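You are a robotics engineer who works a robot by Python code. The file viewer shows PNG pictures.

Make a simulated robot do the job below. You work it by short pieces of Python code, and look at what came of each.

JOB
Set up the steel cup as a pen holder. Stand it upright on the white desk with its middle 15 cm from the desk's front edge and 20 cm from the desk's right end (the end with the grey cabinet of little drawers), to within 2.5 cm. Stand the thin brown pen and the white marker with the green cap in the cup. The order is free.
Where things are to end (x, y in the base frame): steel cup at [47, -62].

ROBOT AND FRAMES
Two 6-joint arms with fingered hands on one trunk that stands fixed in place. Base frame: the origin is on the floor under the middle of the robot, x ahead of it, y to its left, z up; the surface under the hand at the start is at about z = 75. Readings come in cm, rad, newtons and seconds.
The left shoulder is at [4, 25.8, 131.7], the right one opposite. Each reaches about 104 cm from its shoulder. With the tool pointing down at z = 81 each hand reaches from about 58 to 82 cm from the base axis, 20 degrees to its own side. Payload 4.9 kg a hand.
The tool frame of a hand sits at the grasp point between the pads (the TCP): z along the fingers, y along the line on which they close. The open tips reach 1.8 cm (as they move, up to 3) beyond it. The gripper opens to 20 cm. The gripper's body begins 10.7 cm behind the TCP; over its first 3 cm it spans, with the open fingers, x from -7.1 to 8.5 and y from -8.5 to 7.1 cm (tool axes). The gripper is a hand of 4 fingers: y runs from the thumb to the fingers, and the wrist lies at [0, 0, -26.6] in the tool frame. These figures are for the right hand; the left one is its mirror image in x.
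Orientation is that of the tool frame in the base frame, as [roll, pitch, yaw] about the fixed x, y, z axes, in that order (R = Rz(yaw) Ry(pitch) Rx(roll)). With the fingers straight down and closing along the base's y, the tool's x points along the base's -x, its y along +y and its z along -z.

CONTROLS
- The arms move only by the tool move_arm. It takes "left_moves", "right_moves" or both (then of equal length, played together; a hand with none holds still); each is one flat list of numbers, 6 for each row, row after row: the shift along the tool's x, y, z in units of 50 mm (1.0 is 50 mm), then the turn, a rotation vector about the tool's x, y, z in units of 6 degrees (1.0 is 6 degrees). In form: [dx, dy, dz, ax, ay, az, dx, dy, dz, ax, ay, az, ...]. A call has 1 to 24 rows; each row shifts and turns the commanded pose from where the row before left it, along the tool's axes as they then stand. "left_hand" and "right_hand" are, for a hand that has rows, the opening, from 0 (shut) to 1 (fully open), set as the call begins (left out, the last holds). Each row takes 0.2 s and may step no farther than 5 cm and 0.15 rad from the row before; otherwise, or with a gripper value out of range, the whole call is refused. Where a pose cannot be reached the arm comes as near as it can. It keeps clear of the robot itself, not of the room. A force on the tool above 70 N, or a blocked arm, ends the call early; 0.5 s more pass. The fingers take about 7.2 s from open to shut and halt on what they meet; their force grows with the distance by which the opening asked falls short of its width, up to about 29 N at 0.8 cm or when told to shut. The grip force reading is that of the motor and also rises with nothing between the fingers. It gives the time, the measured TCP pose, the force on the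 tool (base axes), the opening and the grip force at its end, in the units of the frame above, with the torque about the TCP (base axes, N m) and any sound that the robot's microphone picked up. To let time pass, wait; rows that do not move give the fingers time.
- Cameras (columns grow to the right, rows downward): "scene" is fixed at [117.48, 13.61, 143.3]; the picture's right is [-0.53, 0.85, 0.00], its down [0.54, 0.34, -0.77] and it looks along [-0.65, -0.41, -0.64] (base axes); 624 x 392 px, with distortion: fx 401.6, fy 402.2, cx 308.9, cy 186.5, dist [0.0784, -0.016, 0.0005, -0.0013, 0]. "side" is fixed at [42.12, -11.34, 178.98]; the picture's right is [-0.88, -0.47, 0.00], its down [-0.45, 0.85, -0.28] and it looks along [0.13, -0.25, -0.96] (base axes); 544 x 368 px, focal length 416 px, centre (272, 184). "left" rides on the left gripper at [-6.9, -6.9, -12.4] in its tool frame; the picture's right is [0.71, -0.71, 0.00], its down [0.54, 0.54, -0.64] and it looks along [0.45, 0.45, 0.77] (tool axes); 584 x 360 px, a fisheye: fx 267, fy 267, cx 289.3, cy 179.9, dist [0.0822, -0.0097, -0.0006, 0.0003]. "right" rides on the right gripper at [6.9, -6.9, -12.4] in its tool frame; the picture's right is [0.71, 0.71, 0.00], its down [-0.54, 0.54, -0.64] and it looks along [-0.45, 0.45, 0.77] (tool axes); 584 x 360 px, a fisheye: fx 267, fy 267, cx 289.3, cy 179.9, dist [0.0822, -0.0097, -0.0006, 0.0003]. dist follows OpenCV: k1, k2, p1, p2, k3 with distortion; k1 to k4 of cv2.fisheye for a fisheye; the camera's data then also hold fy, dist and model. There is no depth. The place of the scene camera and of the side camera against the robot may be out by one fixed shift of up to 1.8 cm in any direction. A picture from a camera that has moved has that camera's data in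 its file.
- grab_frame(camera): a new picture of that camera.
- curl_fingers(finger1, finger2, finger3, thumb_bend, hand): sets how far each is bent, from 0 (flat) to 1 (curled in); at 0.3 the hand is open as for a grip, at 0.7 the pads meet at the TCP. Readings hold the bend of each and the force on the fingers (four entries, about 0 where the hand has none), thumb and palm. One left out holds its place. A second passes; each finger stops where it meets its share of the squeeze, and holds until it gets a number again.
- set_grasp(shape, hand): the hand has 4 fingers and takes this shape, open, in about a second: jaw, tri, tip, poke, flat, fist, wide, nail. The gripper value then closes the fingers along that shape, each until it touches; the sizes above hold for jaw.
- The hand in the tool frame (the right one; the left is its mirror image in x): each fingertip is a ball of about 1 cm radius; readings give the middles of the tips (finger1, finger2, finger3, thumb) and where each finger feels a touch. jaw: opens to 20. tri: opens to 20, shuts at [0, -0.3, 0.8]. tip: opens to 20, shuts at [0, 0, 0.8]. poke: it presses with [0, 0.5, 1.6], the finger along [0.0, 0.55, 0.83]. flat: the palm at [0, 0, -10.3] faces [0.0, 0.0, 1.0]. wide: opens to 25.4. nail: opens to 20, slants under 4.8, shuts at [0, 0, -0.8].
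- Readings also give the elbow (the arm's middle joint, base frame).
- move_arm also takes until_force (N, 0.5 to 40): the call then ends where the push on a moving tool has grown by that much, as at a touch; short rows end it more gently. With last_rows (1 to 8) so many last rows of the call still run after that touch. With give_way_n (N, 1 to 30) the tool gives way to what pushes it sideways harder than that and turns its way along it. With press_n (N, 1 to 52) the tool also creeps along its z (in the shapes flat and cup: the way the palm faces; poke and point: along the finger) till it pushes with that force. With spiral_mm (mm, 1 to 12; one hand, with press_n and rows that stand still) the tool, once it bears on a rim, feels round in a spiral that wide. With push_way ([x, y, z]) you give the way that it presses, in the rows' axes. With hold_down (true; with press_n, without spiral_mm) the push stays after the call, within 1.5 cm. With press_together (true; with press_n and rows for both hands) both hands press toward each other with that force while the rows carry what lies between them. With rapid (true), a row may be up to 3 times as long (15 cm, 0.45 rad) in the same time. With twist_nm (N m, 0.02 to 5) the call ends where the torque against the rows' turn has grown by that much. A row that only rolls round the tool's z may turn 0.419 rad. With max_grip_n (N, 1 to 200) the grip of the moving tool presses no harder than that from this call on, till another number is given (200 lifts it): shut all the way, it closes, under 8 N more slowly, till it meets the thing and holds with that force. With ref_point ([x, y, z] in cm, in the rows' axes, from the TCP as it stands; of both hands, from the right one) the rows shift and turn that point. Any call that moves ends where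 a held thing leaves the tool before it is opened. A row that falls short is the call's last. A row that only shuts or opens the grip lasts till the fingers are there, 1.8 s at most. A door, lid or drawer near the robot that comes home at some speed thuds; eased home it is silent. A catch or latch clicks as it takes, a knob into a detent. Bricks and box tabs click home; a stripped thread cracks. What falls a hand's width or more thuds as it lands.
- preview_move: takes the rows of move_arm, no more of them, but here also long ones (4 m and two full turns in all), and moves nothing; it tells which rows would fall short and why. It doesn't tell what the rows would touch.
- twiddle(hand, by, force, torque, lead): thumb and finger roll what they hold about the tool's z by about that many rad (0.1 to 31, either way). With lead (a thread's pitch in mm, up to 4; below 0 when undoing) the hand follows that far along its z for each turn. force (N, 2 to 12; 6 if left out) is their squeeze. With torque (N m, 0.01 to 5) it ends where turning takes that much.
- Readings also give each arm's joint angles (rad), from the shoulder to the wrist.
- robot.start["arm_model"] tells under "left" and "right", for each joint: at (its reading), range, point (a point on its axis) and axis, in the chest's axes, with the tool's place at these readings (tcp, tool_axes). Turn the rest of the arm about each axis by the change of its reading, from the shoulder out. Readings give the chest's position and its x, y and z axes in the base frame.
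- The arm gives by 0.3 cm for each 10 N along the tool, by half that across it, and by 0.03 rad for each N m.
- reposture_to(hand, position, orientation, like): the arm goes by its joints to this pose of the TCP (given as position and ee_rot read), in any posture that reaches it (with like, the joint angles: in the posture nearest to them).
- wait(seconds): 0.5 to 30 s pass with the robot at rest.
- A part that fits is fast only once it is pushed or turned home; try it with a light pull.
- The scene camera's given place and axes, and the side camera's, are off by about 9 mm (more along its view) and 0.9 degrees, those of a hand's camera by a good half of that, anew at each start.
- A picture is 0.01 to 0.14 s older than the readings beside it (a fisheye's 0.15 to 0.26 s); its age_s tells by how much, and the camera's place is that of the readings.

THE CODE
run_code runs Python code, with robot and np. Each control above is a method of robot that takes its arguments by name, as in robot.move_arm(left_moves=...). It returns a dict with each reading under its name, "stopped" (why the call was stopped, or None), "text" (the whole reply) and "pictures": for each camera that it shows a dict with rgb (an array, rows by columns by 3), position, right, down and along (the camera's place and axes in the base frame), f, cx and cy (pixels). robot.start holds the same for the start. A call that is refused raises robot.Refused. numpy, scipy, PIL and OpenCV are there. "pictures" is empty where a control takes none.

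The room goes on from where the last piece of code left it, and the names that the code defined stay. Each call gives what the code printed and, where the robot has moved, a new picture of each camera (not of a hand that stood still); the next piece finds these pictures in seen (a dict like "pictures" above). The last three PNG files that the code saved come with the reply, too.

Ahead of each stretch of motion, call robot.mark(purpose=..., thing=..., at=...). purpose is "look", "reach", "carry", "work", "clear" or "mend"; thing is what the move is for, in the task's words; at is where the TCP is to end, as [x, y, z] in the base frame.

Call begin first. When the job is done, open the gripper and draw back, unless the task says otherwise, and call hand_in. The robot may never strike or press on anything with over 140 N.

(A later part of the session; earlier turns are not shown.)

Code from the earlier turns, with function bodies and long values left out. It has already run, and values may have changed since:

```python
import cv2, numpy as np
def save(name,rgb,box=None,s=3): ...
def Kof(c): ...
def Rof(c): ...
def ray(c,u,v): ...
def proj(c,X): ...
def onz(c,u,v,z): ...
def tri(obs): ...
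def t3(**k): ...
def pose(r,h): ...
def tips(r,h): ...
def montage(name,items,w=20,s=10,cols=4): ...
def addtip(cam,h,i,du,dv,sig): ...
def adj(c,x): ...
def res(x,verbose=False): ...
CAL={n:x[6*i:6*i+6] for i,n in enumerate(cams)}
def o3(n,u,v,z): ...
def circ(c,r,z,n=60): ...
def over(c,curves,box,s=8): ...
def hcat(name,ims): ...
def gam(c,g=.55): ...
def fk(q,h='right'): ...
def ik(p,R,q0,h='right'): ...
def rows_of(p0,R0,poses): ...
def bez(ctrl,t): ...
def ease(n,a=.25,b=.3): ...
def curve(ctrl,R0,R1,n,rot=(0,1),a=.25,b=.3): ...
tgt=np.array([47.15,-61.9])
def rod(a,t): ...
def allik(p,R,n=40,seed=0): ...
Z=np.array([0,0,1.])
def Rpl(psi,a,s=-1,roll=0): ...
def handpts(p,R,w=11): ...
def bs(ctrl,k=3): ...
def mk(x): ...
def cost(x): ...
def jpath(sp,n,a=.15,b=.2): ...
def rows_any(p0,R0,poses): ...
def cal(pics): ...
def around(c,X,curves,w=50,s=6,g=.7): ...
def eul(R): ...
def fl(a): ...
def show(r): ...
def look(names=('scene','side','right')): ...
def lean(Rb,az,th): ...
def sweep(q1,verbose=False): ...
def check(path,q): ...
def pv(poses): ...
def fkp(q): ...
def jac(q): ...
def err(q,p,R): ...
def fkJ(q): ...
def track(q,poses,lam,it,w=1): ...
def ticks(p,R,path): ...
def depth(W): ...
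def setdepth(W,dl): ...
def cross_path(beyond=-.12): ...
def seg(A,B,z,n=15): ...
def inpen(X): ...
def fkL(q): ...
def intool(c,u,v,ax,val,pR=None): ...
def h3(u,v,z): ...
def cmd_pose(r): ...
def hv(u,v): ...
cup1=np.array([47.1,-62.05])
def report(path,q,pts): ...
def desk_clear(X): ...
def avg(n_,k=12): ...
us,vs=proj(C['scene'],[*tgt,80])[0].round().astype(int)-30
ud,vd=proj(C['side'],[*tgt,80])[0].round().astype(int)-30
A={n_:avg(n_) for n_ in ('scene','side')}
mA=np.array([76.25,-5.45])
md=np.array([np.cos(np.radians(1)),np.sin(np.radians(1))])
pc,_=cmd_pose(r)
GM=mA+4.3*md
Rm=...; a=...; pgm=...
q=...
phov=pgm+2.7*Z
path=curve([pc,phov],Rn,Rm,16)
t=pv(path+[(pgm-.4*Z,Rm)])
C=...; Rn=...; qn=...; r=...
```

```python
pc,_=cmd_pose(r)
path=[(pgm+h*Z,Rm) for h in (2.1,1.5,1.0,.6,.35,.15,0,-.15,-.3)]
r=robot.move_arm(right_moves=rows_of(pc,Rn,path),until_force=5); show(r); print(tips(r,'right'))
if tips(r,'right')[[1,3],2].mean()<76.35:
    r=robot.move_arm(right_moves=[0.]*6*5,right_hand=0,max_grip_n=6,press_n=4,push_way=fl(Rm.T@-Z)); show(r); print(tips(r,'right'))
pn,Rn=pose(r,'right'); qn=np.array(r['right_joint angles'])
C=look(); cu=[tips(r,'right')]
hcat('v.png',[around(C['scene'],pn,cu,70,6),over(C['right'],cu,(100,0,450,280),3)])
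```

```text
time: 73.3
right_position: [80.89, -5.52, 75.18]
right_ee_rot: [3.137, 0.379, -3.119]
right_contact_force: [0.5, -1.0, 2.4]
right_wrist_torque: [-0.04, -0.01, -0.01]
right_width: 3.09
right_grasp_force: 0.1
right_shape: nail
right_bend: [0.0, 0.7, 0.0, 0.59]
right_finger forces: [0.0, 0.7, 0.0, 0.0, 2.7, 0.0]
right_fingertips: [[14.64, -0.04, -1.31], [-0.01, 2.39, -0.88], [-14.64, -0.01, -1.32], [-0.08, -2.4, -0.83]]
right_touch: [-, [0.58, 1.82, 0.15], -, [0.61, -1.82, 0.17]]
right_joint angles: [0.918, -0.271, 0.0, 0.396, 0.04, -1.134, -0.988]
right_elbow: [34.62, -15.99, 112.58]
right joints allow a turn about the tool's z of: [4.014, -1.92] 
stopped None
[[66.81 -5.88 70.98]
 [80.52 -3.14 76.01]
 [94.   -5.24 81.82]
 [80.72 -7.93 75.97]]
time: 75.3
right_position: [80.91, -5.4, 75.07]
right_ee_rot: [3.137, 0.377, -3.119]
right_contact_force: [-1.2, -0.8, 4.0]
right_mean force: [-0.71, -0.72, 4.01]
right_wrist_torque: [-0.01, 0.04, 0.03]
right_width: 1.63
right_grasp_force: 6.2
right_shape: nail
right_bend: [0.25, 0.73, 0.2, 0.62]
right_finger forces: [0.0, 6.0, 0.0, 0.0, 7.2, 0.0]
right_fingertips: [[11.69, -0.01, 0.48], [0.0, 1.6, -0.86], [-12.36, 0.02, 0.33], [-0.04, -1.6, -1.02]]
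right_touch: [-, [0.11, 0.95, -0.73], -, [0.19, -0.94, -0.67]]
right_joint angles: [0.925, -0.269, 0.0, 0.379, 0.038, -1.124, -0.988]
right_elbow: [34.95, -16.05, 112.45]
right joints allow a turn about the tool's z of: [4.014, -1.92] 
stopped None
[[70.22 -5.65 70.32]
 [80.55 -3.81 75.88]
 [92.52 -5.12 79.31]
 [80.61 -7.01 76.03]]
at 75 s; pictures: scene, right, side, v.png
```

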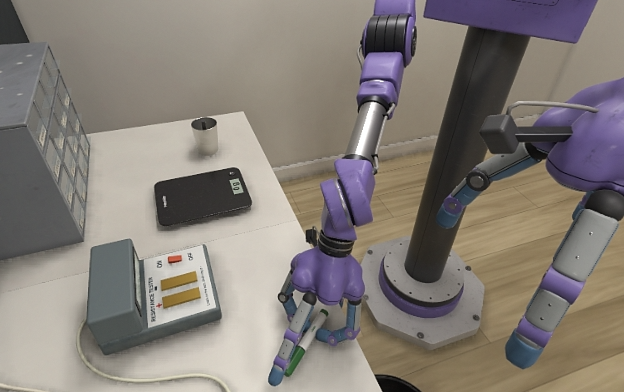

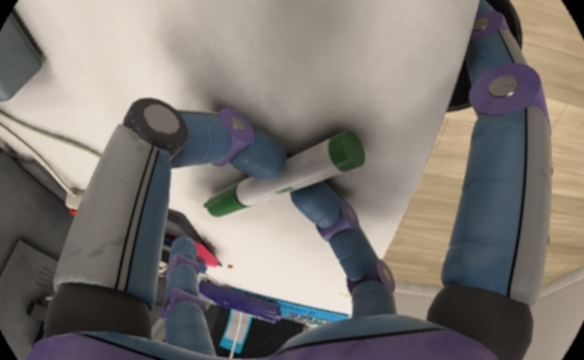

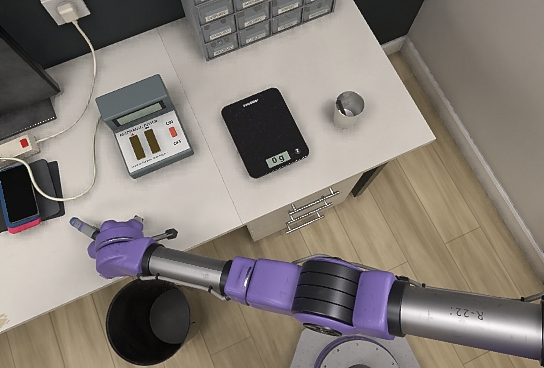

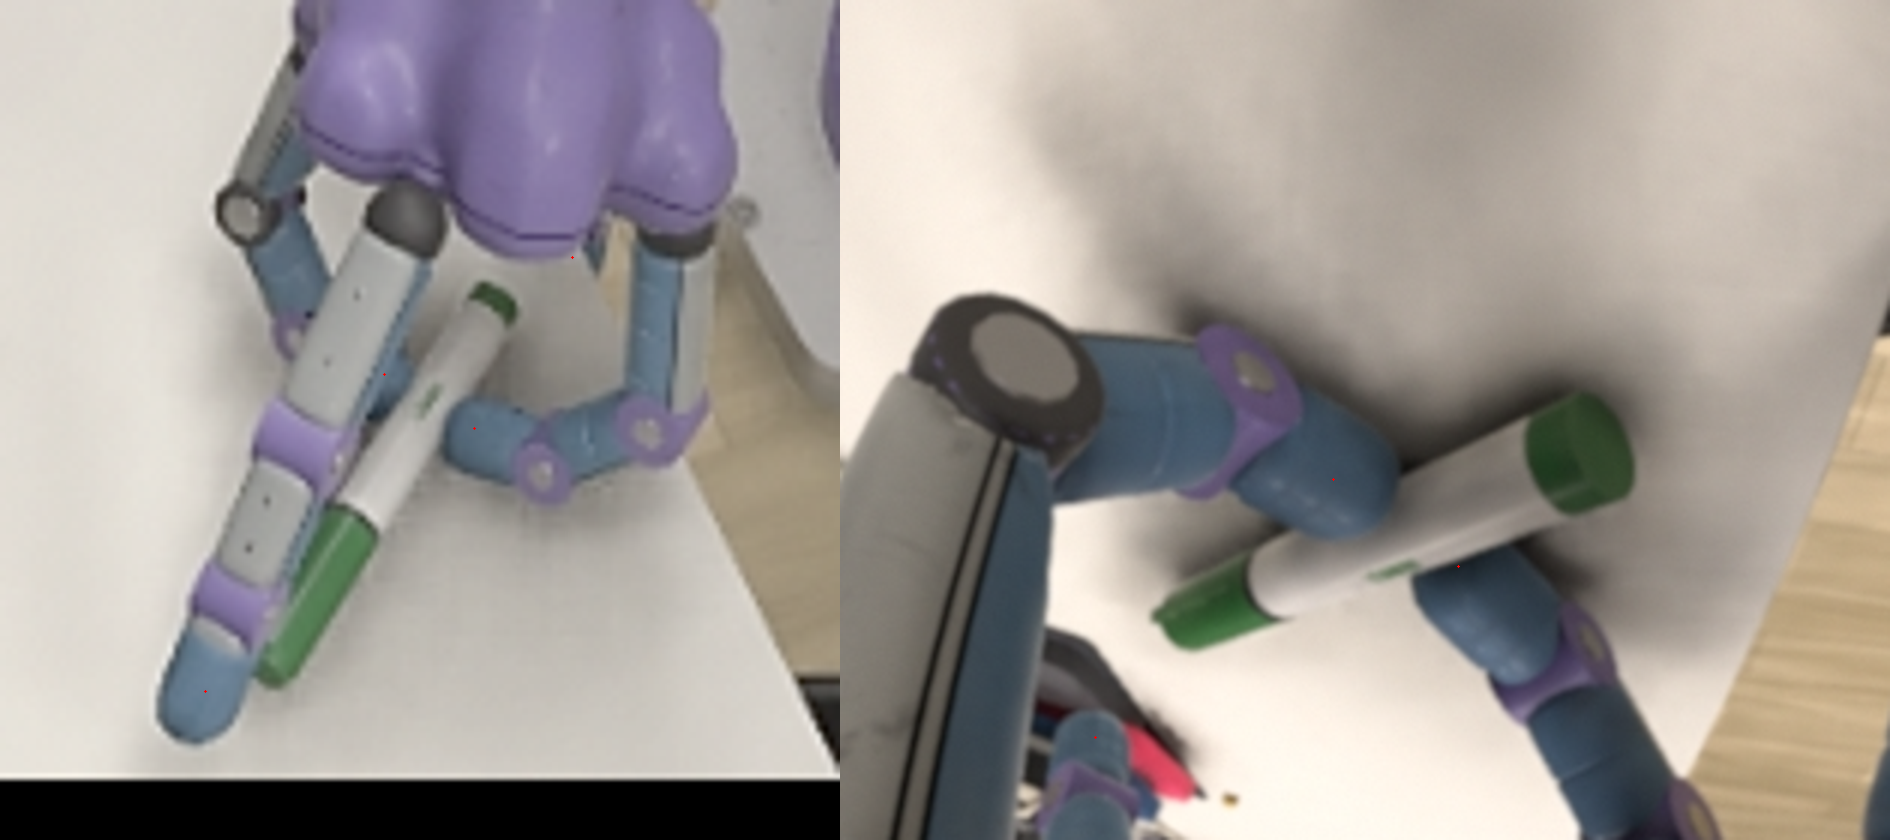

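```python
r=robot.curl_fingers(finger1=0,finger3=0,hand='right'); print(r['right_finger forces'],r['right_fingertips'])
pn,Rn=pose(r,'right')
path=[(pn+[-.05*h,-.1*h,h],Rn) for h in (.5,1.2,2.0,2.8,3.4)]
t=pv(path); print(t)
if t.startswith('every'):
    robot.mark(purpose='carry',thing='white marker with the green cap',at=[46.5,-64,87])
    r=robot.move_arm(right_moves=rows_of(pn,Rn,path)); show(r)
pn,Rn=pose(r,'right'); qn=np.array(r['right_joint angles'])
C=look(); cu=[tips(r,'right')]
hcat('v.png',[around(C['scene'],pn,cu,70,6),over(C['right'],cu,(100,0,450,280),3)])
```

```text
[0.0, 6.0, 0.0, 0.0, 7.1, 0.0] [[12.45, 0.01, 0.13], [0.0, 1.6, -0.86], [-12.42, -0.01, 0.27], [-0.04, -1.6, -1.02]]
every row is in reach
time: 77.7
right_position: [80.6, -5.8, 78.49]
right_ee_rot: [3.137, 0.377, -3.119]
right_contact_force: [-0.2, 0.7, -1.5]
right_wrist_torque: [-0.02, 0.01, 0.0]
right_width: 11.49
right_grasp_force: 3.7
right_shape: fingers
right_bend: [0.17, 0.73, 0.16, 0.62]
right_finger forces: [0.0, 3.4, 0.1, 0.0, 3.4, 0.0]
right_fingertips: [[12.86, -0.02, -0.16], [0.0, 1.6, -0.86], [-13.02, 0.04, 0.0], [0.0, -1.61, -0.93]]
right_touch: [-, [-0.05, 0.92, -0.94], -, [0.0, -0.78, -0.84]]
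right_joint angles: [0.831, -0.279, 0.0, 0.63, 0.103, -1.312, -0.979]
right_elbow: [32.62, -15.39, 109.81]
right joints allow a turn about the tool's z of: [3.84, -1.92] 
stopped None
at 78 s; pictures: scene, right, side, v.png
```

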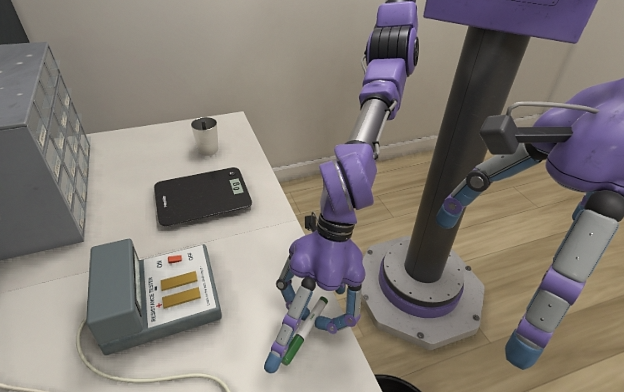

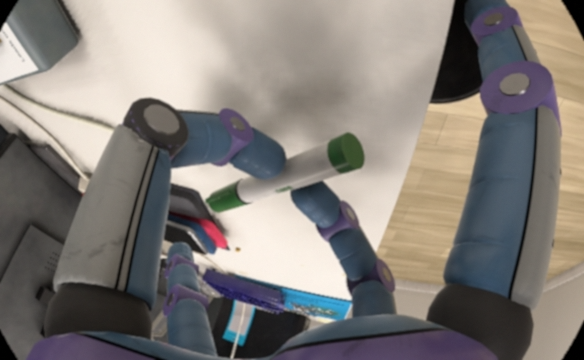

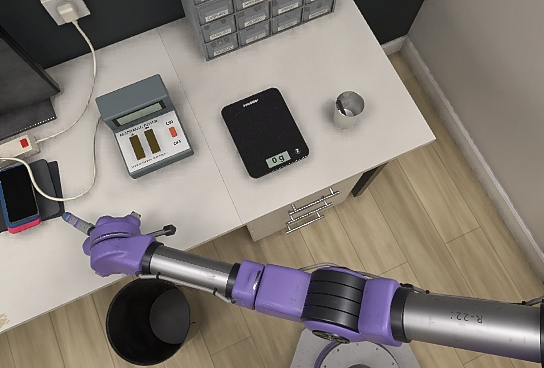

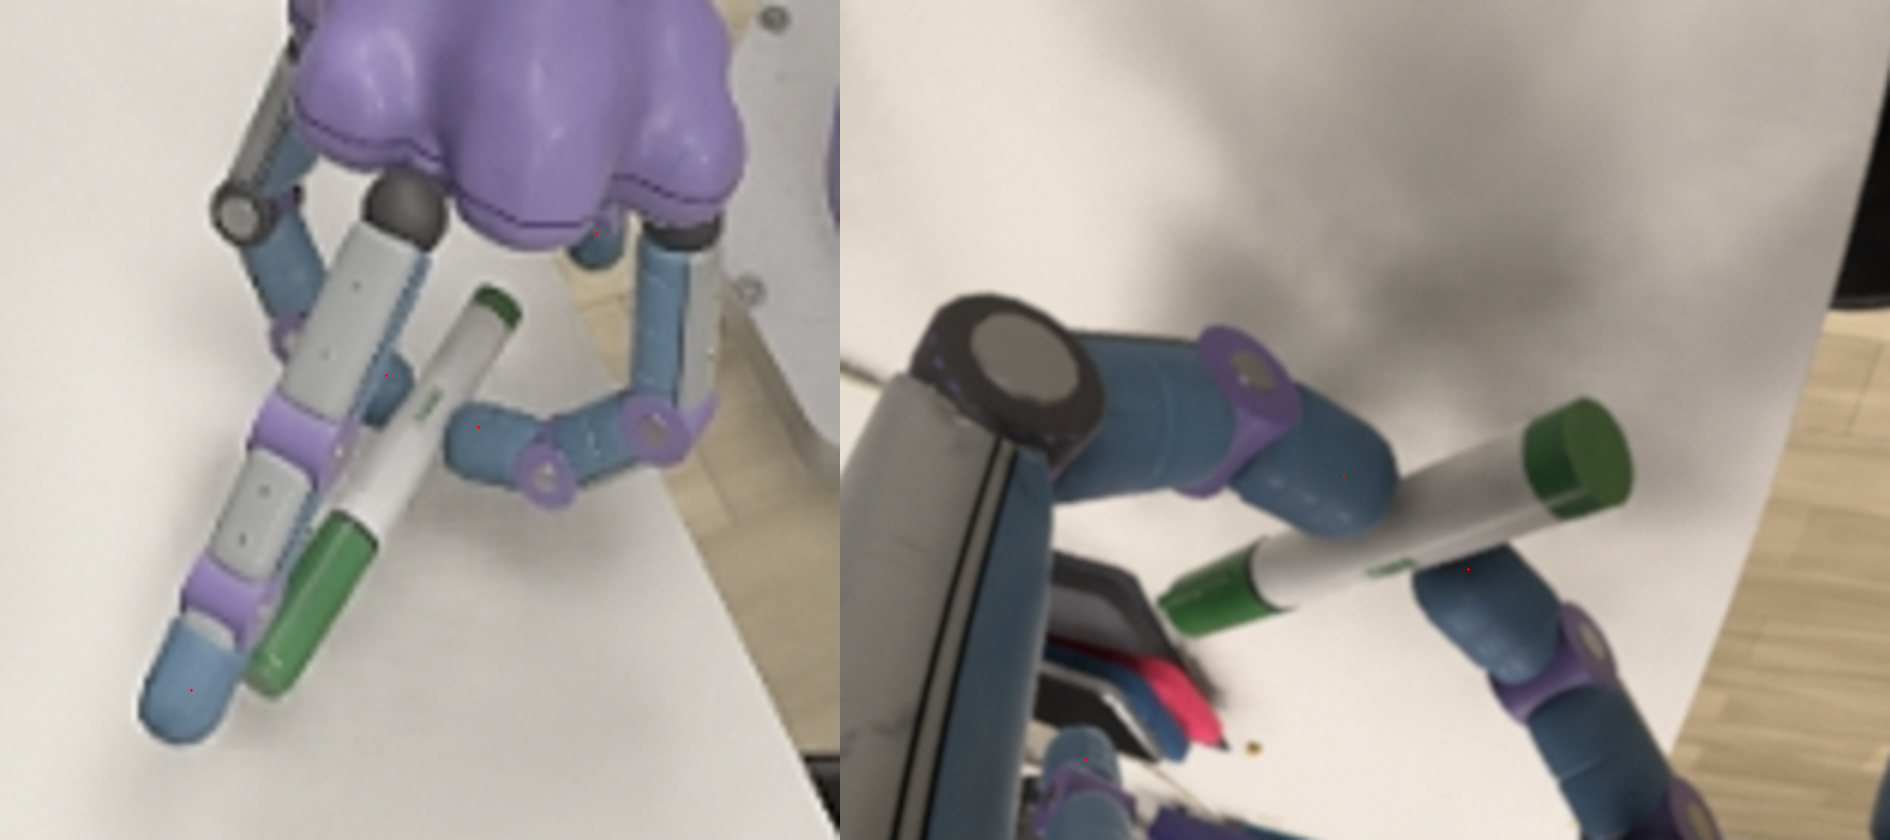

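```python
a_=intool(C['right'],*hv(1600,451),1,0); b_=intool(C['right'],*hv(1186,611),1,0); print(a_,b_,np.linalg.norm(a_-b_))
u0,v0=proj(C['scene'],pn)[0].round().astype(int)-70
for nm,s_,h_ in [('end',(498,303),(1600,451)),('cap',(268,683),(1186,611))]:
    X,e_=tri([(C['scene'],u0+s_[0]/6-.5,v0+s_[1]/6-.5),(C['right'],*hv(*h_))]); print(nm,Rn.T@(X-pn),e_)
mend=np.array([-8.8,0,3.4]); f3=np.array([-14,0,-.8]); f1=np.array([12.9,0,-.1])
Ri=Rpl(90,-45); ppre=np.array([45.9,-61.4,87.0])-Ri@mend; print(ppre)
path=curve([pn,pn+[-.5,-2,7],[66,-25,92],ppre+[-1,16,1],ppre],Rn,Ri,22,rot=(.02,.92),a=.2)
q=qn
for p,R in path:
    q,e_=ik(p,R,q); ms=np.linspace(p,p+R@mend,8); 
    print(p,q,round(e_,2),'body %.3f f1 %.1f pen %.1f %.1f'%(q[1]+.235+.27*(q[0]-.55),desk_clear(p+R@f1),np.linalg.norm(ms-[49.6,-59.6,86.8],axis=1).min(),np.linalg.norm(p+R@f3-[49.6,-59.6,86.8])),p+R@mend)
print(pv(path))
```

```text
[ 3.96  0.   -2.58] [-8.71  0.    2.95] 13.823994669440088
end [ 3.87  0.08 -2.34] [0.08, 0.08]
cap [-8.68  0.16  2.98] [0.16, 0.16]
[ 45.9  -65.22  95.63]
[80.54 -5.96 78.97] [ 0.82 -0.28  0.    0.67  0.11 -1.34 -0.98] 0.0 body 0.026 f1 2.2 pen 62.4 69.4 [89.97 -5.73 79.04]
[80.15 -6.66 80.25] [ 0.79 -0.28  0.    0.75  0.14 -1.41 -0.99] 0.0 body 0.020 f1 2.1 pen 61.5 68.8 [89.58 -6.33 80.25]
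[79.11 -8.19 81.96] [ 0.76 -0.27  0.    0.85  0.19 -1.55 -1.02] 0.0 body 0.019 f1 3.2 pen 59.5 67.7 [88.5  -7.37 81.63]
[ 77.31 -10.61  83.82] [ 0.73 -0.26  0.    0.97  0.26 -1.72 -1.07] 0.0 body 0.023 f1 5.4 pen 56.4 65.7 [86.59 -9.14 82.98]
[ 74.84 -13.82  85.66] [ 0.69 -0.24  0.    1.1   0.34 -1.91 -1.13] 0.0 body 0.032 f1 8.1 pen 52.3 62.8 [ 83.88 -11.58  84.17]
[ 72.27 -17.12  87.18] [ 0.65 -0.22  0.    1.21  0.41 -2.09 -1.18] 0.0 body 0.046 f1 10.6 pen 48.2 59.5 [ 80.96 -14.19  85.  ]
[ 69.66 -20.48  88.5 ] [ 0.61 -0.19  0.    1.31  0.49 -2.26 -1.23] 0.0 body 0.064 f1 13.0 pen 44.0 56.1 [ 77.91 -16.93  85.61]
[ 67.04 -23.89  89.67] [ 0.58 -0.16  0.    1.4   0.56 -2.42 -1.27] 0.0 body 0.085 f1 15.2 pen 39.8 52.4 [ 74.75 -19.81  86.07]
[ 64.44 -27.34  90.71] [ 0.54 -0.12  0.    1.49  0.65 -2.57 -1.31] 0.0 body 0.111 f1 17.3 pen 35.7 48.5 [ 71.52 -22.84  86.41]
[ 61.87 -30.86  91.65] [ 0.5  -0.08  0.    1.57  0.74 -2.73 -1.34] 0.0 body 0.141 f1 19.3 pen 31.6 44.4 [ 68.25 -26.02  86.66]
[ 59.35 -34.42  92.5 ] [ 0.46 -0.04  0.    1.65  0.83 -2.86 -1.37] 0.17 body 0.175 f1 21.2 pen 27.6 40.2 [ 64.96 -29.37  86.84]
[ 56.89 -38.06  93.26] [ 0.4   0.01  0.    1.72  0.79 -2.86 -1.52] 1.01 body 0.207 f1 23.0 pen 23.6 35.8 [ 61.68 -32.89  86.98]
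[ 54.52 -41.77  93.94] [ 0.34  0.07  0.    1.79  0.77 -2.86 -1.66] 1.46 body 0.254 f1 24.7 pen 19.8 31.2 [ 58.45 -36.61  87.08]
[ 52.28 -45.57  94.54] [ 0.29  0.16  0.    1.85  0.79 -2.86 -1.78] 1.58 body 0.323 f1 26.2 pen 16.2 26.6 [ 55.31 -40.53  87.16]
[ 50.21 -49.47  95.04] [ 0.23  0.27  0.    1.9   0.85 -2.86 -1.87] 1.38 body 0.419 f1 27.6 pen 13.0 21.9 [ 52.33 -44.67  87.2 ]
[ 48.4  -53.45  95.42] [ 0.17  0.41  0.    1.94  0.95 -2.86 -1.93] 0.78 body 0.542 f1 28.7 pen 9.6 17.3 [ 49.64 -48.98  87.21]
[ 47.13 -56.93  95.65] [ 0.12  0.54  0.    1.97  1.03 -2.83 -1.99] 0.0 body 0.659 f1 29.5 pen 6.6 13.5 [ 47.63 -52.82  87.17]
[ 46.36 -59.86  95.74] [ 0.06  0.65  0.    1.97  1.   -2.69 -2.1 ] 0.0 body 0.758 f1 29.9 pen 4.7 10.7 [ 46.36 -56.04  87.11]
[ 45.98 -62.19  95.74] [ 0.03  0.76  0.    1.95  1.04 -2.61 -2.1 ] 0.0 body 0.852 f1 29.9 pen 3.8 8.7 [ 45.98 -58.37  87.11]
[ 45.87 -63.87  95.7 ] [ 0.02  0.82  0.    1.94  1.05 -2.54 -2.12] 0.0 body 0.913 f1 29.9 pen 3.8 7.2 [ 45.87 -60.05  87.07]
[ 45.88 -64.88  95.65] [ 0.01  0.86  0.    1.92  1.06 -2.5  -2.14] 0.0 body 0.944 f1 29.8 pen 4.0 6.4 [ 45.88 -61.06  87.02]
[ 45.9  -65.22  95.63] [ 0.01  0.87  0.    1.92  1.06 -2.48 -2.15] 0.0 body 0.954 f1 29.8 pen 4.1 6.1 [ 45.9 -61.4  87. ]
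right hand would fall short: row 12, 13, 14 (row 12: joint 5 at its end (1 is at the shoulder); short by 3.5 cm and 0.087 rad; another posture of the arm reaches the last pose)
at 78 s; pictures: scene, side
```

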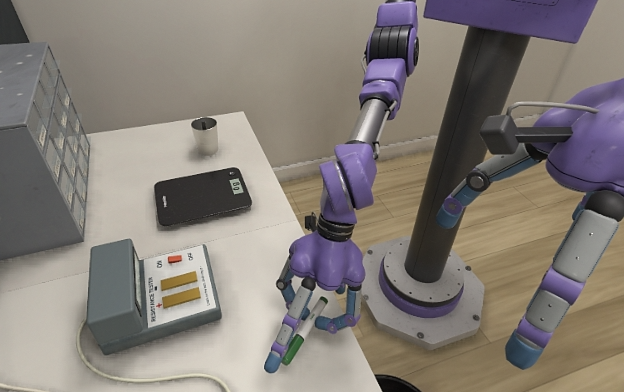

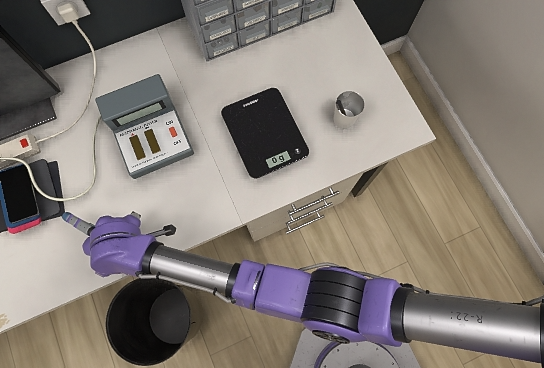

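```python
mend=np.array([-8.7,.05,2.95]); pentop=np.array([49.6,-59.6,86.8])
Ri=Rpl(94,-45); ppre=np.array([45.9,-61.4,86.6])-Ri@mend; print(ppre)
base=curve([pn,pn+[-.5,-2,7],[67,-26,91],ppre+[-1,16,.5],ppre],Rn,Ri,22,rot=(.02,.95),a=.2)
path=[(p,rod(np.array([0,-1.,0]),np.radians(11)*np.sin(np.pi*s**1.5)**1.3)@R) for (p,R),s in zip(base,np.clip(ease(22,.2,.3),0,1))]
q=qn; ok=True
for p,R in path:
    q,e_=ik(p,R,q); ms=np.linspace(p,p+R@mend,8); body=q[1]+.235+.27*(q[0]-.55); dp=np.linalg.norm(ms-pentop,axis=1).min()
    print(p,q,round(e_,2),'body %.3f f1 %.1f pen %.1f'%(body,desk_clear(p+R@f1),dp),p+R@mend); ok&=e_<.05 and q[5]>-2.78 and body>.008 and desk_clear(p+R@f1)>1.9 and dp>3.3
t=pv(path); print(t,ok)
if ok and t.startswith('every'):
    pc,_=cmd_pose(r)
    r=robot.move_arm(right_moves=rows_of(pc,Rn,path)); show(r)
    pn,Rn=pose(r,'right'); qn=np.array(r['right_joint angles'])
    C=look(); C_pre=C; cu=[circ(cup1,3.55,83.9),tips(r,'right'),[pn+Rn@mend,pentop]]
    hcat('v.png',[around(C['scene'],[*cup1,88],cu,60,7),over(C['right'],cu,(100,50,450,330),3)])
```

```text
[ 46.23 -65.45  94.84]
[80.54 -5.96 78.96] [ 0.82 -0.28  0.    0.67  0.11 -1.34 -0.98] 0.0 body 0.026 f1 2.2 pen 62.4 [89.72 -5.69 79.42]
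[80.17 -6.69 80.23] [ 0.79 -0.28  0.    0.75  0.14 -1.41 -0.99] 0.0 body 0.020 f1 2.1 pen 61.5 [89.34 -6.31 80.63]
[79.18 -8.28 81.89] [ 0.76 -0.27  0.    0.85  0.19 -1.54 -1.03] 0.0 body 0.019 f1 3.0 pen 59.4 [88.32 -7.41 82.  ]
[ 77.45 -10.79  83.65] [ 0.72 -0.26  0.    0.98  0.25 -1.7  -1.09] 0.0 body 0.021 f1 5.0 pen 56.3 [86.5  -9.26 83.37]
[ 75.06 -14.1   85.37] [ 0.66 -0.24  0.    1.13  0.31 -1.87 -1.16] 0.0 body 0.026 f1 7.4 pen 52.2 [ 83.92 -11.79  84.6 ]
[ 72.57 -17.47  86.77] [ 0.61 -0.22  0.    1.27  0.36 -2.01 -1.24] 0.0 body 0.034 f1 9.5 pen 48.0 [ 81.15 -14.45  85.52]
[ 70.02 -20.89  87.98] [ 0.55 -0.19  0.    1.39  0.4  -2.13 -1.31] 0.0 body 0.045 f1 11.4 pen 43.8 [ 78.26 -17.22  86.24]
[ 67.46 -24.34  89.04] [ 0.5  -0.16  0.    1.51  0.44 -2.24 -1.4 ] 0.0 body 0.061 f1 13.2 pen 39.6 [ 75.3  -20.12  86.8 ]
[ 64.89 -27.82  89.99] [ 0.44 -0.12  0.    1.61  0.47 -2.32 -1.49] 0.0 body 0.084 f1 15.0 pen 35.4 [ 72.29 -23.14  87.22]
[ 62.34 -31.34  90.85] [ 0.39 -0.08  0.    1.71  0.5  -2.39 -1.57] 0.0 body 0.116 f1 16.8 pen 31.3 [ 69.25 -26.29  87.5 ]
[ 59.83 -34.91  91.63] [ 0.34 -0.02  0.    1.8   0.54 -2.44 -1.66] 0.0 body 0.160 f1 18.6 pen 27.2 [ 66.2  -29.6   87.65]
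[ 57.38 -38.52  92.33] [ 0.28  0.06  0.    1.87  0.58 -2.49 -1.73] 0.0 body 0.220 f1 20.4 pen 23.1 [ 63.13 -33.08  87.68]
[ 55.01 -42.21  92.97] [ 0.23  0.15  0.    1.93  0.65 -2.54 -1.8 ] 0.0 body 0.296 f1 22.2 pen 19.2 [ 60.04 -36.73  87.59]
[ 52.74 -45.97  93.54] [ 0.19  0.25  0.    1.98  0.73 -2.58 -1.85] 0.0 body 0.391 f1 24.0 pen 15.5 [ 56.96 -40.57  87.42]
[ 50.64 -49.84  94.03] [ 0.14  0.38  0.    2.01  0.82 -2.61 -1.91] 0.0 body 0.501 f1 25.7 pen 12.2 [ 53.9  -44.63  87.2 ]
[ 48.8  -53.77  94.43] [ 0.08  0.51  0.    2.02  0.9  -2.61 -1.98] 0.0 body 0.622 f1 27.1 pen 9.1 [ 50.98 -48.86  86.98]
[ 47.51 -57.22  94.68] [ 0.04  0.63  0.    2.01  0.94 -2.56 -2.06] 0.0 body 0.731 f1 28.2 pen 6.2 [ 48.7  -52.64  86.81]
[ 46.71 -60.12  94.82] [-0.    0.73  0.    2.    0.95 -2.5  -2.15] 0.0 body 0.819 f1 28.8 pen 4.2 [ 47.08 -55.87  86.69]
[ 46.32 -62.44  94.87] [-0.03  0.81  0.    1.98  0.96 -2.43 -2.21] 0.0 body 0.890 f1 29.1 pen 3.6 [ 46.17 -58.39  86.63]
[ 46.21 -64.11  94.87] [-0.04  0.87  0.    1.95  0.99 -2.39 -2.23] 0.0 body 0.945 f1 29.1 pen 3.7 [ 45.94 -60.06  86.63]
[ 46.22 -65.12  94.85] [-0.04  0.9   0.    1.94  1.   -2.36 -2.24] 0.0 body 0.973 f1 29.0 pen 4.0 [ 45.89 -61.07  86.61]
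[ 46.23 -65.45  94.84] [-0.04  0.91  0.    1.93  1.   -2.35 -2.24] 0.0 body 0.983 f1 29.0 pen 4.1 [ 45.9 -61.4  86.6]
every row is in reach True
time: 82.4
right_position: [46.05, -65.47, 94.86]
right_ee_rot: [-3.139, -0.782, -1.504]
right_contact_force: [-0.1, 0.0, 0.3]
right_wrist_torque: [-0.01, -0.03, -0.03]
right_width: 11.5
right_grasp_force: 4.0
right_shape: fingers
right_bend: [0.17, 0.73, 0.16, 0.62]
right_finger forces: [0.1, 3.4, 0.0, 0.1, 3.3, 0.0]
right_fingertips: [[12.91, 0.01, -0.15], [0.0, 1.6, -0.86], [-12.88, 0.0, -0.03], [0.0, -1.61, -0.93]]
right_touch: [-, [0.01, 0.89, -0.85], -, [0.09, -0.83, -0.75]]
right_joint angles: [-0.051, 0.922, 0.0, 1.93, 1.009, -2.335, -2.238]
right_elbow: [6.32, -55.57, 109.27]
right joints allow a turn about the tool's z of: [5.236, -0.698] 
stopped None
at 82 s; pictures: scene, right, side, v.png
```

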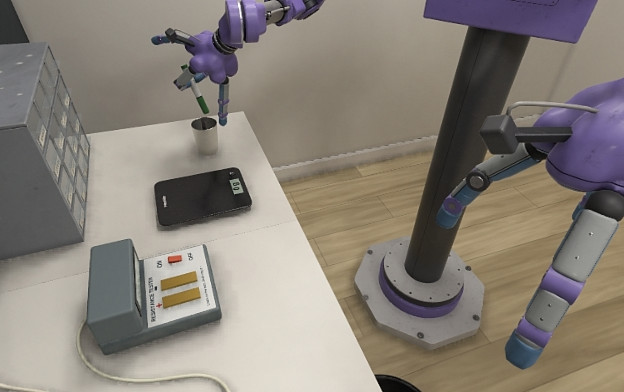

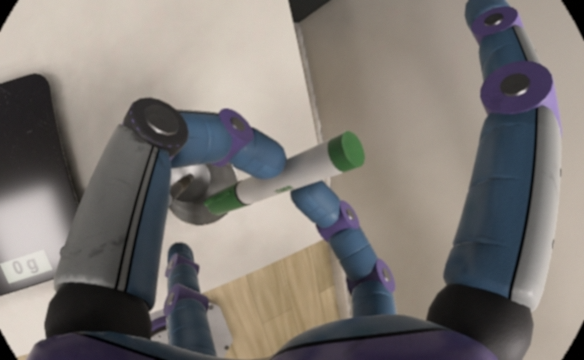

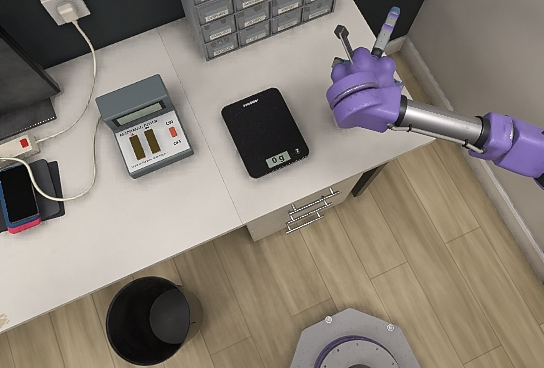

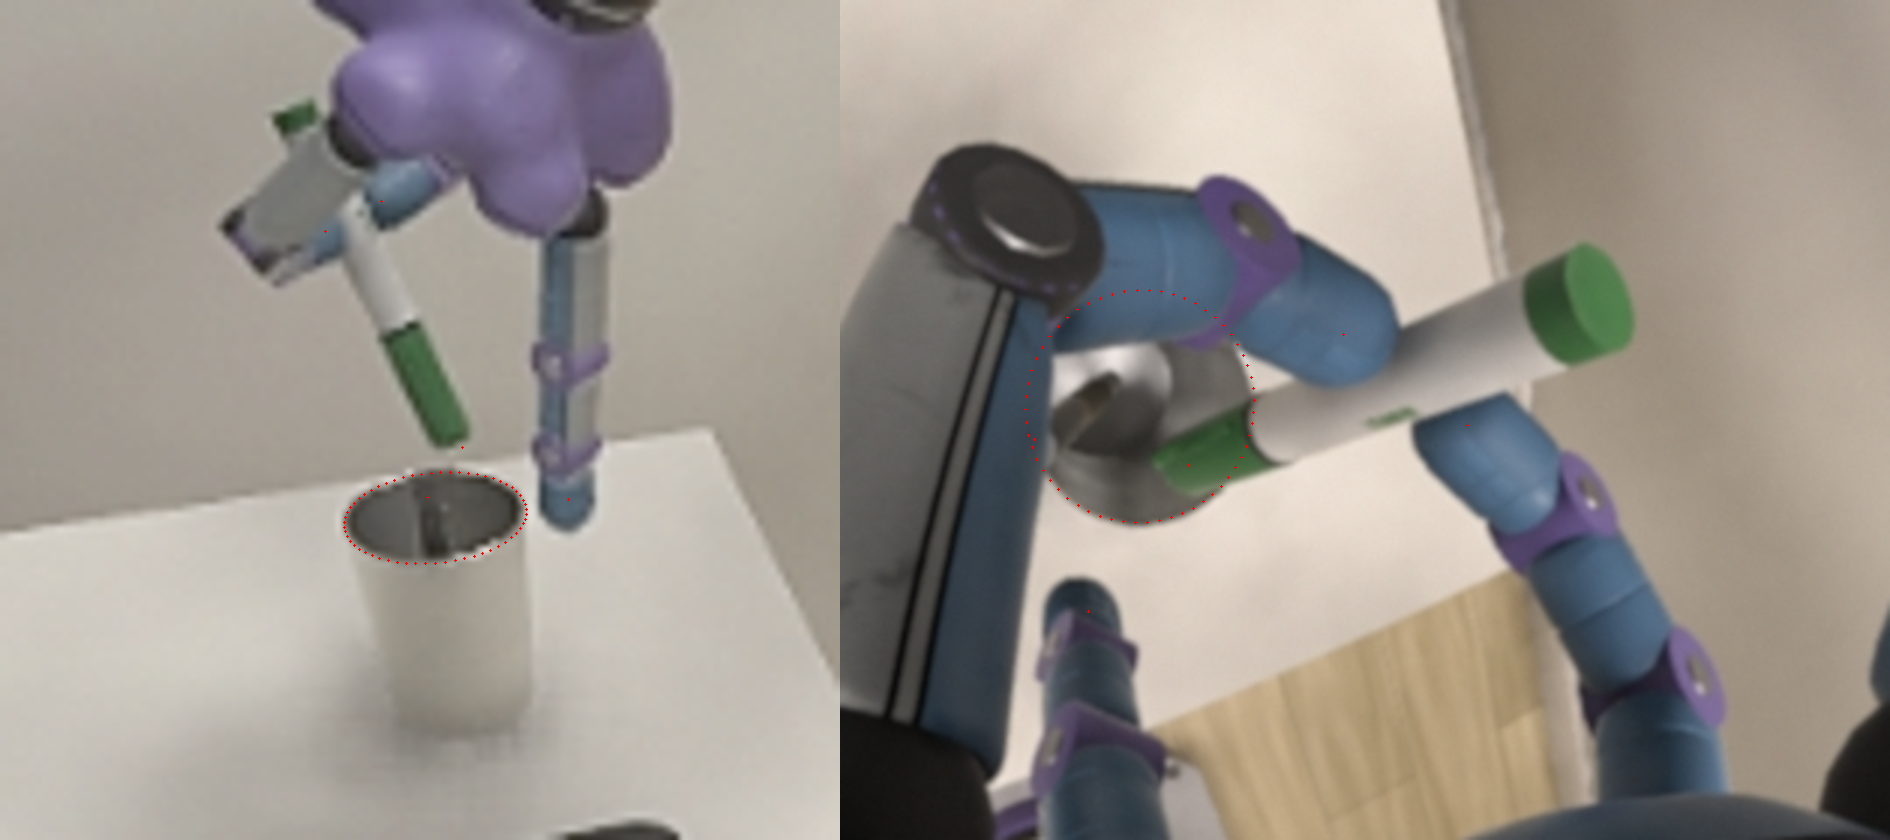

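```python
def hv2(u,v): return 100+(u-840)/3-.5, 50+v/3-.5
print('pen foot',onz(C['right'],*hv2(1118,377),75.3))
f3=np.array(r['right_fingertips'][2]); pc,_=cmd_pose(r)
pin=np.array([45.95,-61.1,77.45])-Ri@mend
path=curve([pc,[pin[0],pin[1]-.15,91],pin],Rn,Ri,9)
report(path,qn,[mend,f3])
if pv(path).startswith('every'):
    robot.mark(purpose='carry',thing='white marker with the green cap',at=fl(pin))
    r=robot.move_arm(right_moves=rows_of(pc,Rn,path)); show(r)
    pn,Rn=pose(r,'right'); qn=np.array(r['right_joint angles'])
    C=look(); C_in=C; cu=[circ(cup1,3.55,83.9),tips(r,'right'),[pn+Rn@mend,pentop]]
    hcat('v.png',[around(C['scene'],[*cup1,84],cu,60,7),over(C['right'],cu,(100,50,450,330),3)])
```

```text
pen foot [ 46.84 -62.72  75.3 ]
[ 46.14 -65.43  94.41] [-0.05  0.91  0.    1.93  0.99 -2.33 -2.25] 0.0 [ 45.82 -61.35  86.19] [ 45.52 -56.29  85.36]
[ 46.17 -65.4   93.5 ] [-0.05  0.88  0.    1.92  0.95 -2.31 -2.27] 0.0 [ 45.85 -61.32  85.27] [ 45.56 -56.26  84.44]
[ 46.21 -65.35  92.12] [-0.06  0.85  0.    1.9   0.89 -2.27 -2.31] 0.0 [ 45.89 -61.28  83.89] [ 45.59 -56.22  83.05]
[ 46.24 -65.3   90.74] [-0.06  0.81  0.    1.88  0.83 -2.24 -2.34] 0.0 [ 45.92 -61.24  82.51] [ 45.62 -56.18  81.67]
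[ 46.26 -65.26  89.36] [-0.06  0.78  0.    1.86  0.77 -2.2  -2.37] 0.0 [ 45.94 -61.2   81.13] [ 45.64 -56.14  80.29]
[ 46.28 -65.22  87.98] [-0.07  0.75  0.    1.83  0.72 -2.16 -2.4 ] 0.0 [ 45.95 -61.16  79.75] [ 45.65 -56.1   78.91]
[ 46.28 -65.18  86.71] [-0.07  0.72  0.    1.81  0.67 -2.12 -2.43] 0.0 [ 45.95 -61.13  78.47] [ 45.65 -56.07  77.63]
[ 46.28 -65.16  85.94] [-0.07  0.71  0.    1.8   0.64 -2.1  -2.44] 0.0 [ 45.95 -61.11  77.71] [ 45.65 -56.05  76.86]
[ 46.28 -65.15  85.69] [-0.07  0.7   0.    1.79  0.63 -2.09 -2.45] 0.0 [ 45.95 -61.1   77.45] [ 45.65 -56.05  76.6 ]
time: 84.5
right_position: [46.2, -65.22, 85.58]
right_ee_rot: [-3.139, -0.782, -1.506]
right_contact_force: [0.3, 0.2, -0.1]
right_wrist_torque: [-0.01, 0.01, -0.01]
right_width: 11.5
right_grasp_force: 3.1
right_shape: fingers
right_bend: [0.17, 0.73, 0.16, 0.62]
right_finger forces: [0.0, 3.4, 0.0, 0.0, 3.4, 0.0]
right_fingertips: [[12.91, 0.01, -0.15], [0.0, 1.6, -0.86], [-12.88, 0.0, -0.03], [0.0, -1.61, -0.93]]
right_touch: [-, [0.02, 0.98, -0.91], -, [0.01, -0.79, -0.8]]
right_joint angles: [-0.072, 0.709, 0.0, 1.791, 0.635, -2.091, -2.442]
right_elbow: [5.13, -50.13, 103.11]
right joints allow a turn about the tool's z of: [5.411, -0.524] 
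stopped None
at 85 s; pictures: scene, right, side, v.png
```

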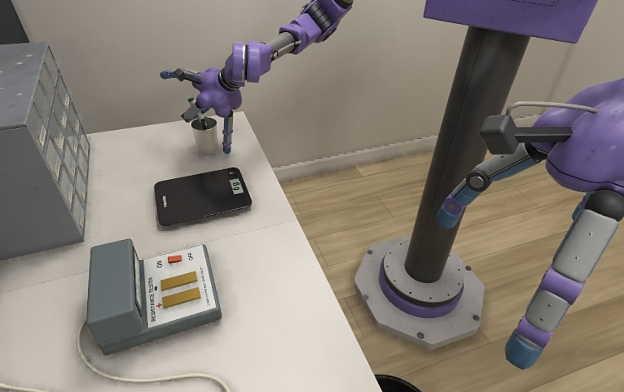

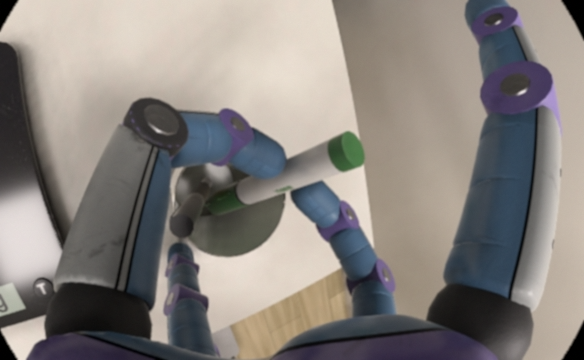

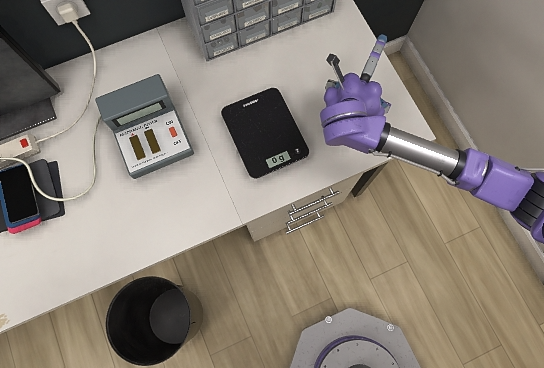

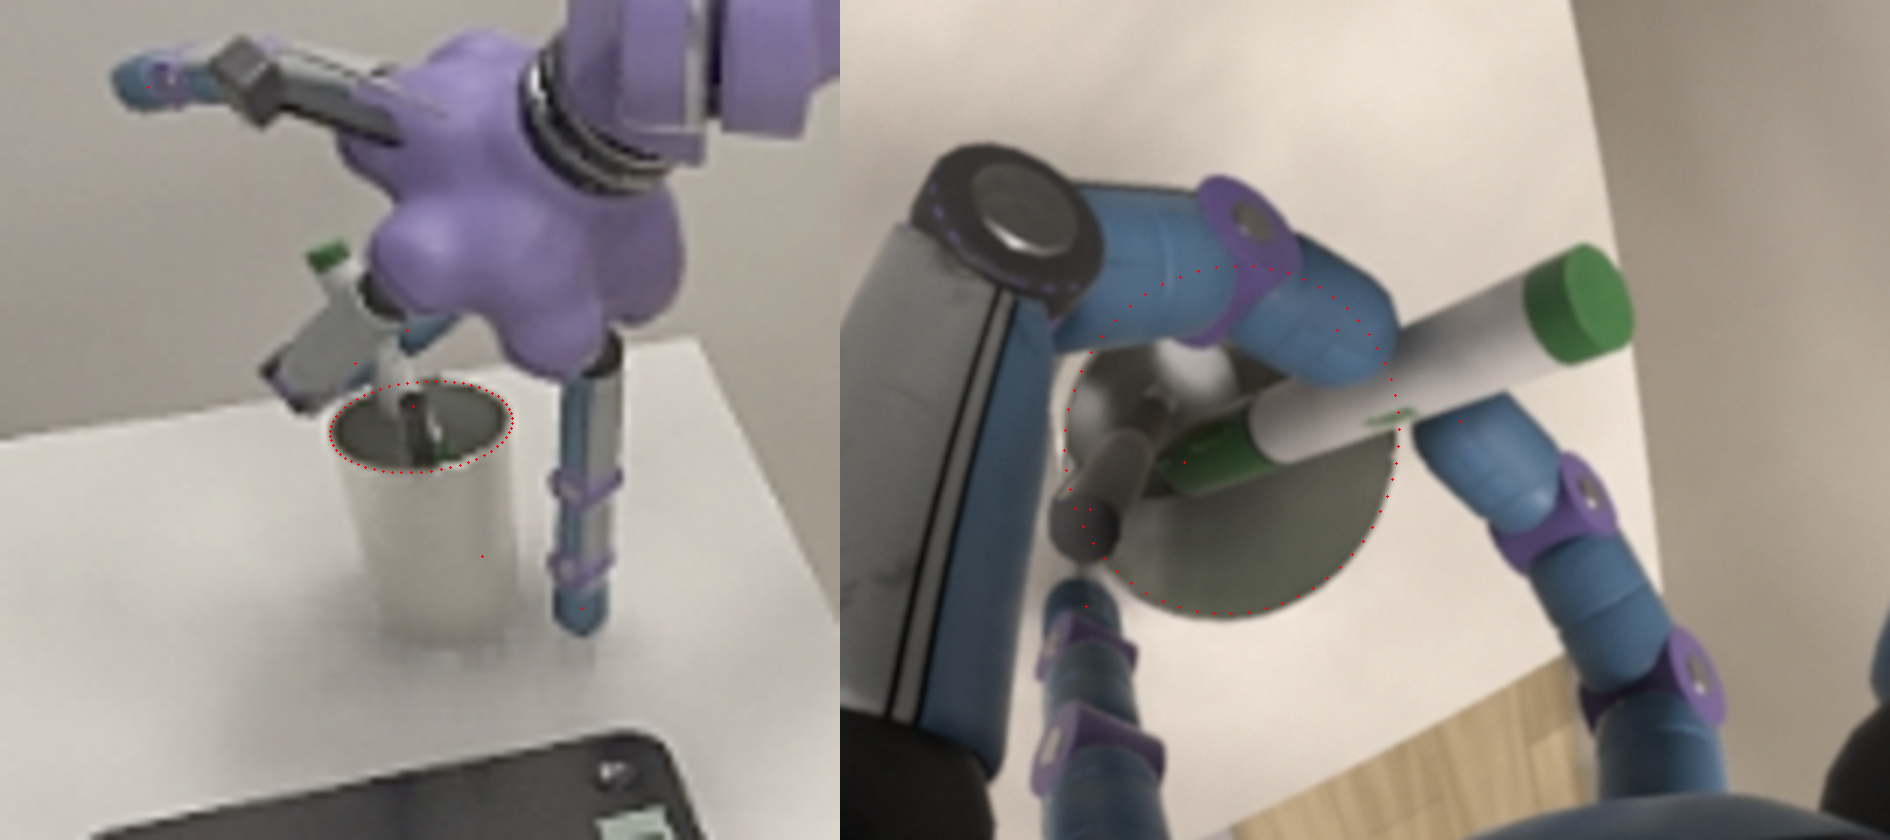

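```python
robot.mark(purpose='clear',thing='white marker with the green cap',at=[45,-57,99])
r=robot.curl_fingers(finger2=.55,thumb_bend=.5,hand='right'); show(r)
pn,Rn=pose(r,'right'); qn=np.array(r['right_joint angles']); print(tips(r,'right'))
C=look(); cu=[circ(cup1,3.55,83.9)]
hcat('v.png',[around(C['scene'],[*cup1,84],cu,60,7),over(C['right'],cu,(100,50,450,330),3)])
hcat('p.png',[over(gam(C_pre['right'],.6),[],(160,160,220,230),12),over(gam(C_in['right'],.6),[],(160,160,230,245),12)])
```

```text
time: 85.8
right_position: [46.21, -65.22, 85.63]
right_ee_rot: [-3.139, -0.782, -1.506]
right_contact_force: [-0.2, 0.6, -0.1]
right_mean force: [-0.04, -0.13, -0.32]
right_wrist_torque: [0.02, -0.02, -0.02]
right_width: 12.37
right_grasp_force: 0.0
right_shape: fingers
right_bend: [0.11, 0.67, 0.15, 0.58]
right_finger forces: [0.1, 0.0, 0.0, 0.0, 0.0, 0.0]
right_fingertips: [[13.62, 0.02, -0.48], [-0.01, 2.77, -0.45], [-12.88, 0.0, -0.03], [-0.06, -2.58, -0.78]]
right_joint angles: [-0.072, 0.71, 0.0, 1.792, 0.637, -2.089, -2.442]
right_elbow: [5.2, -50.3, 103.14] 
stopped None
[[ 46.79 -74.53  95.57]
 [ 43.42 -65.08  85.94]
 [ 45.62 -56.08  76.57]
 [ 48.74 -64.46  86.15]]
at 86 s; pictures: scene, right, side, v.png, p.png
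```

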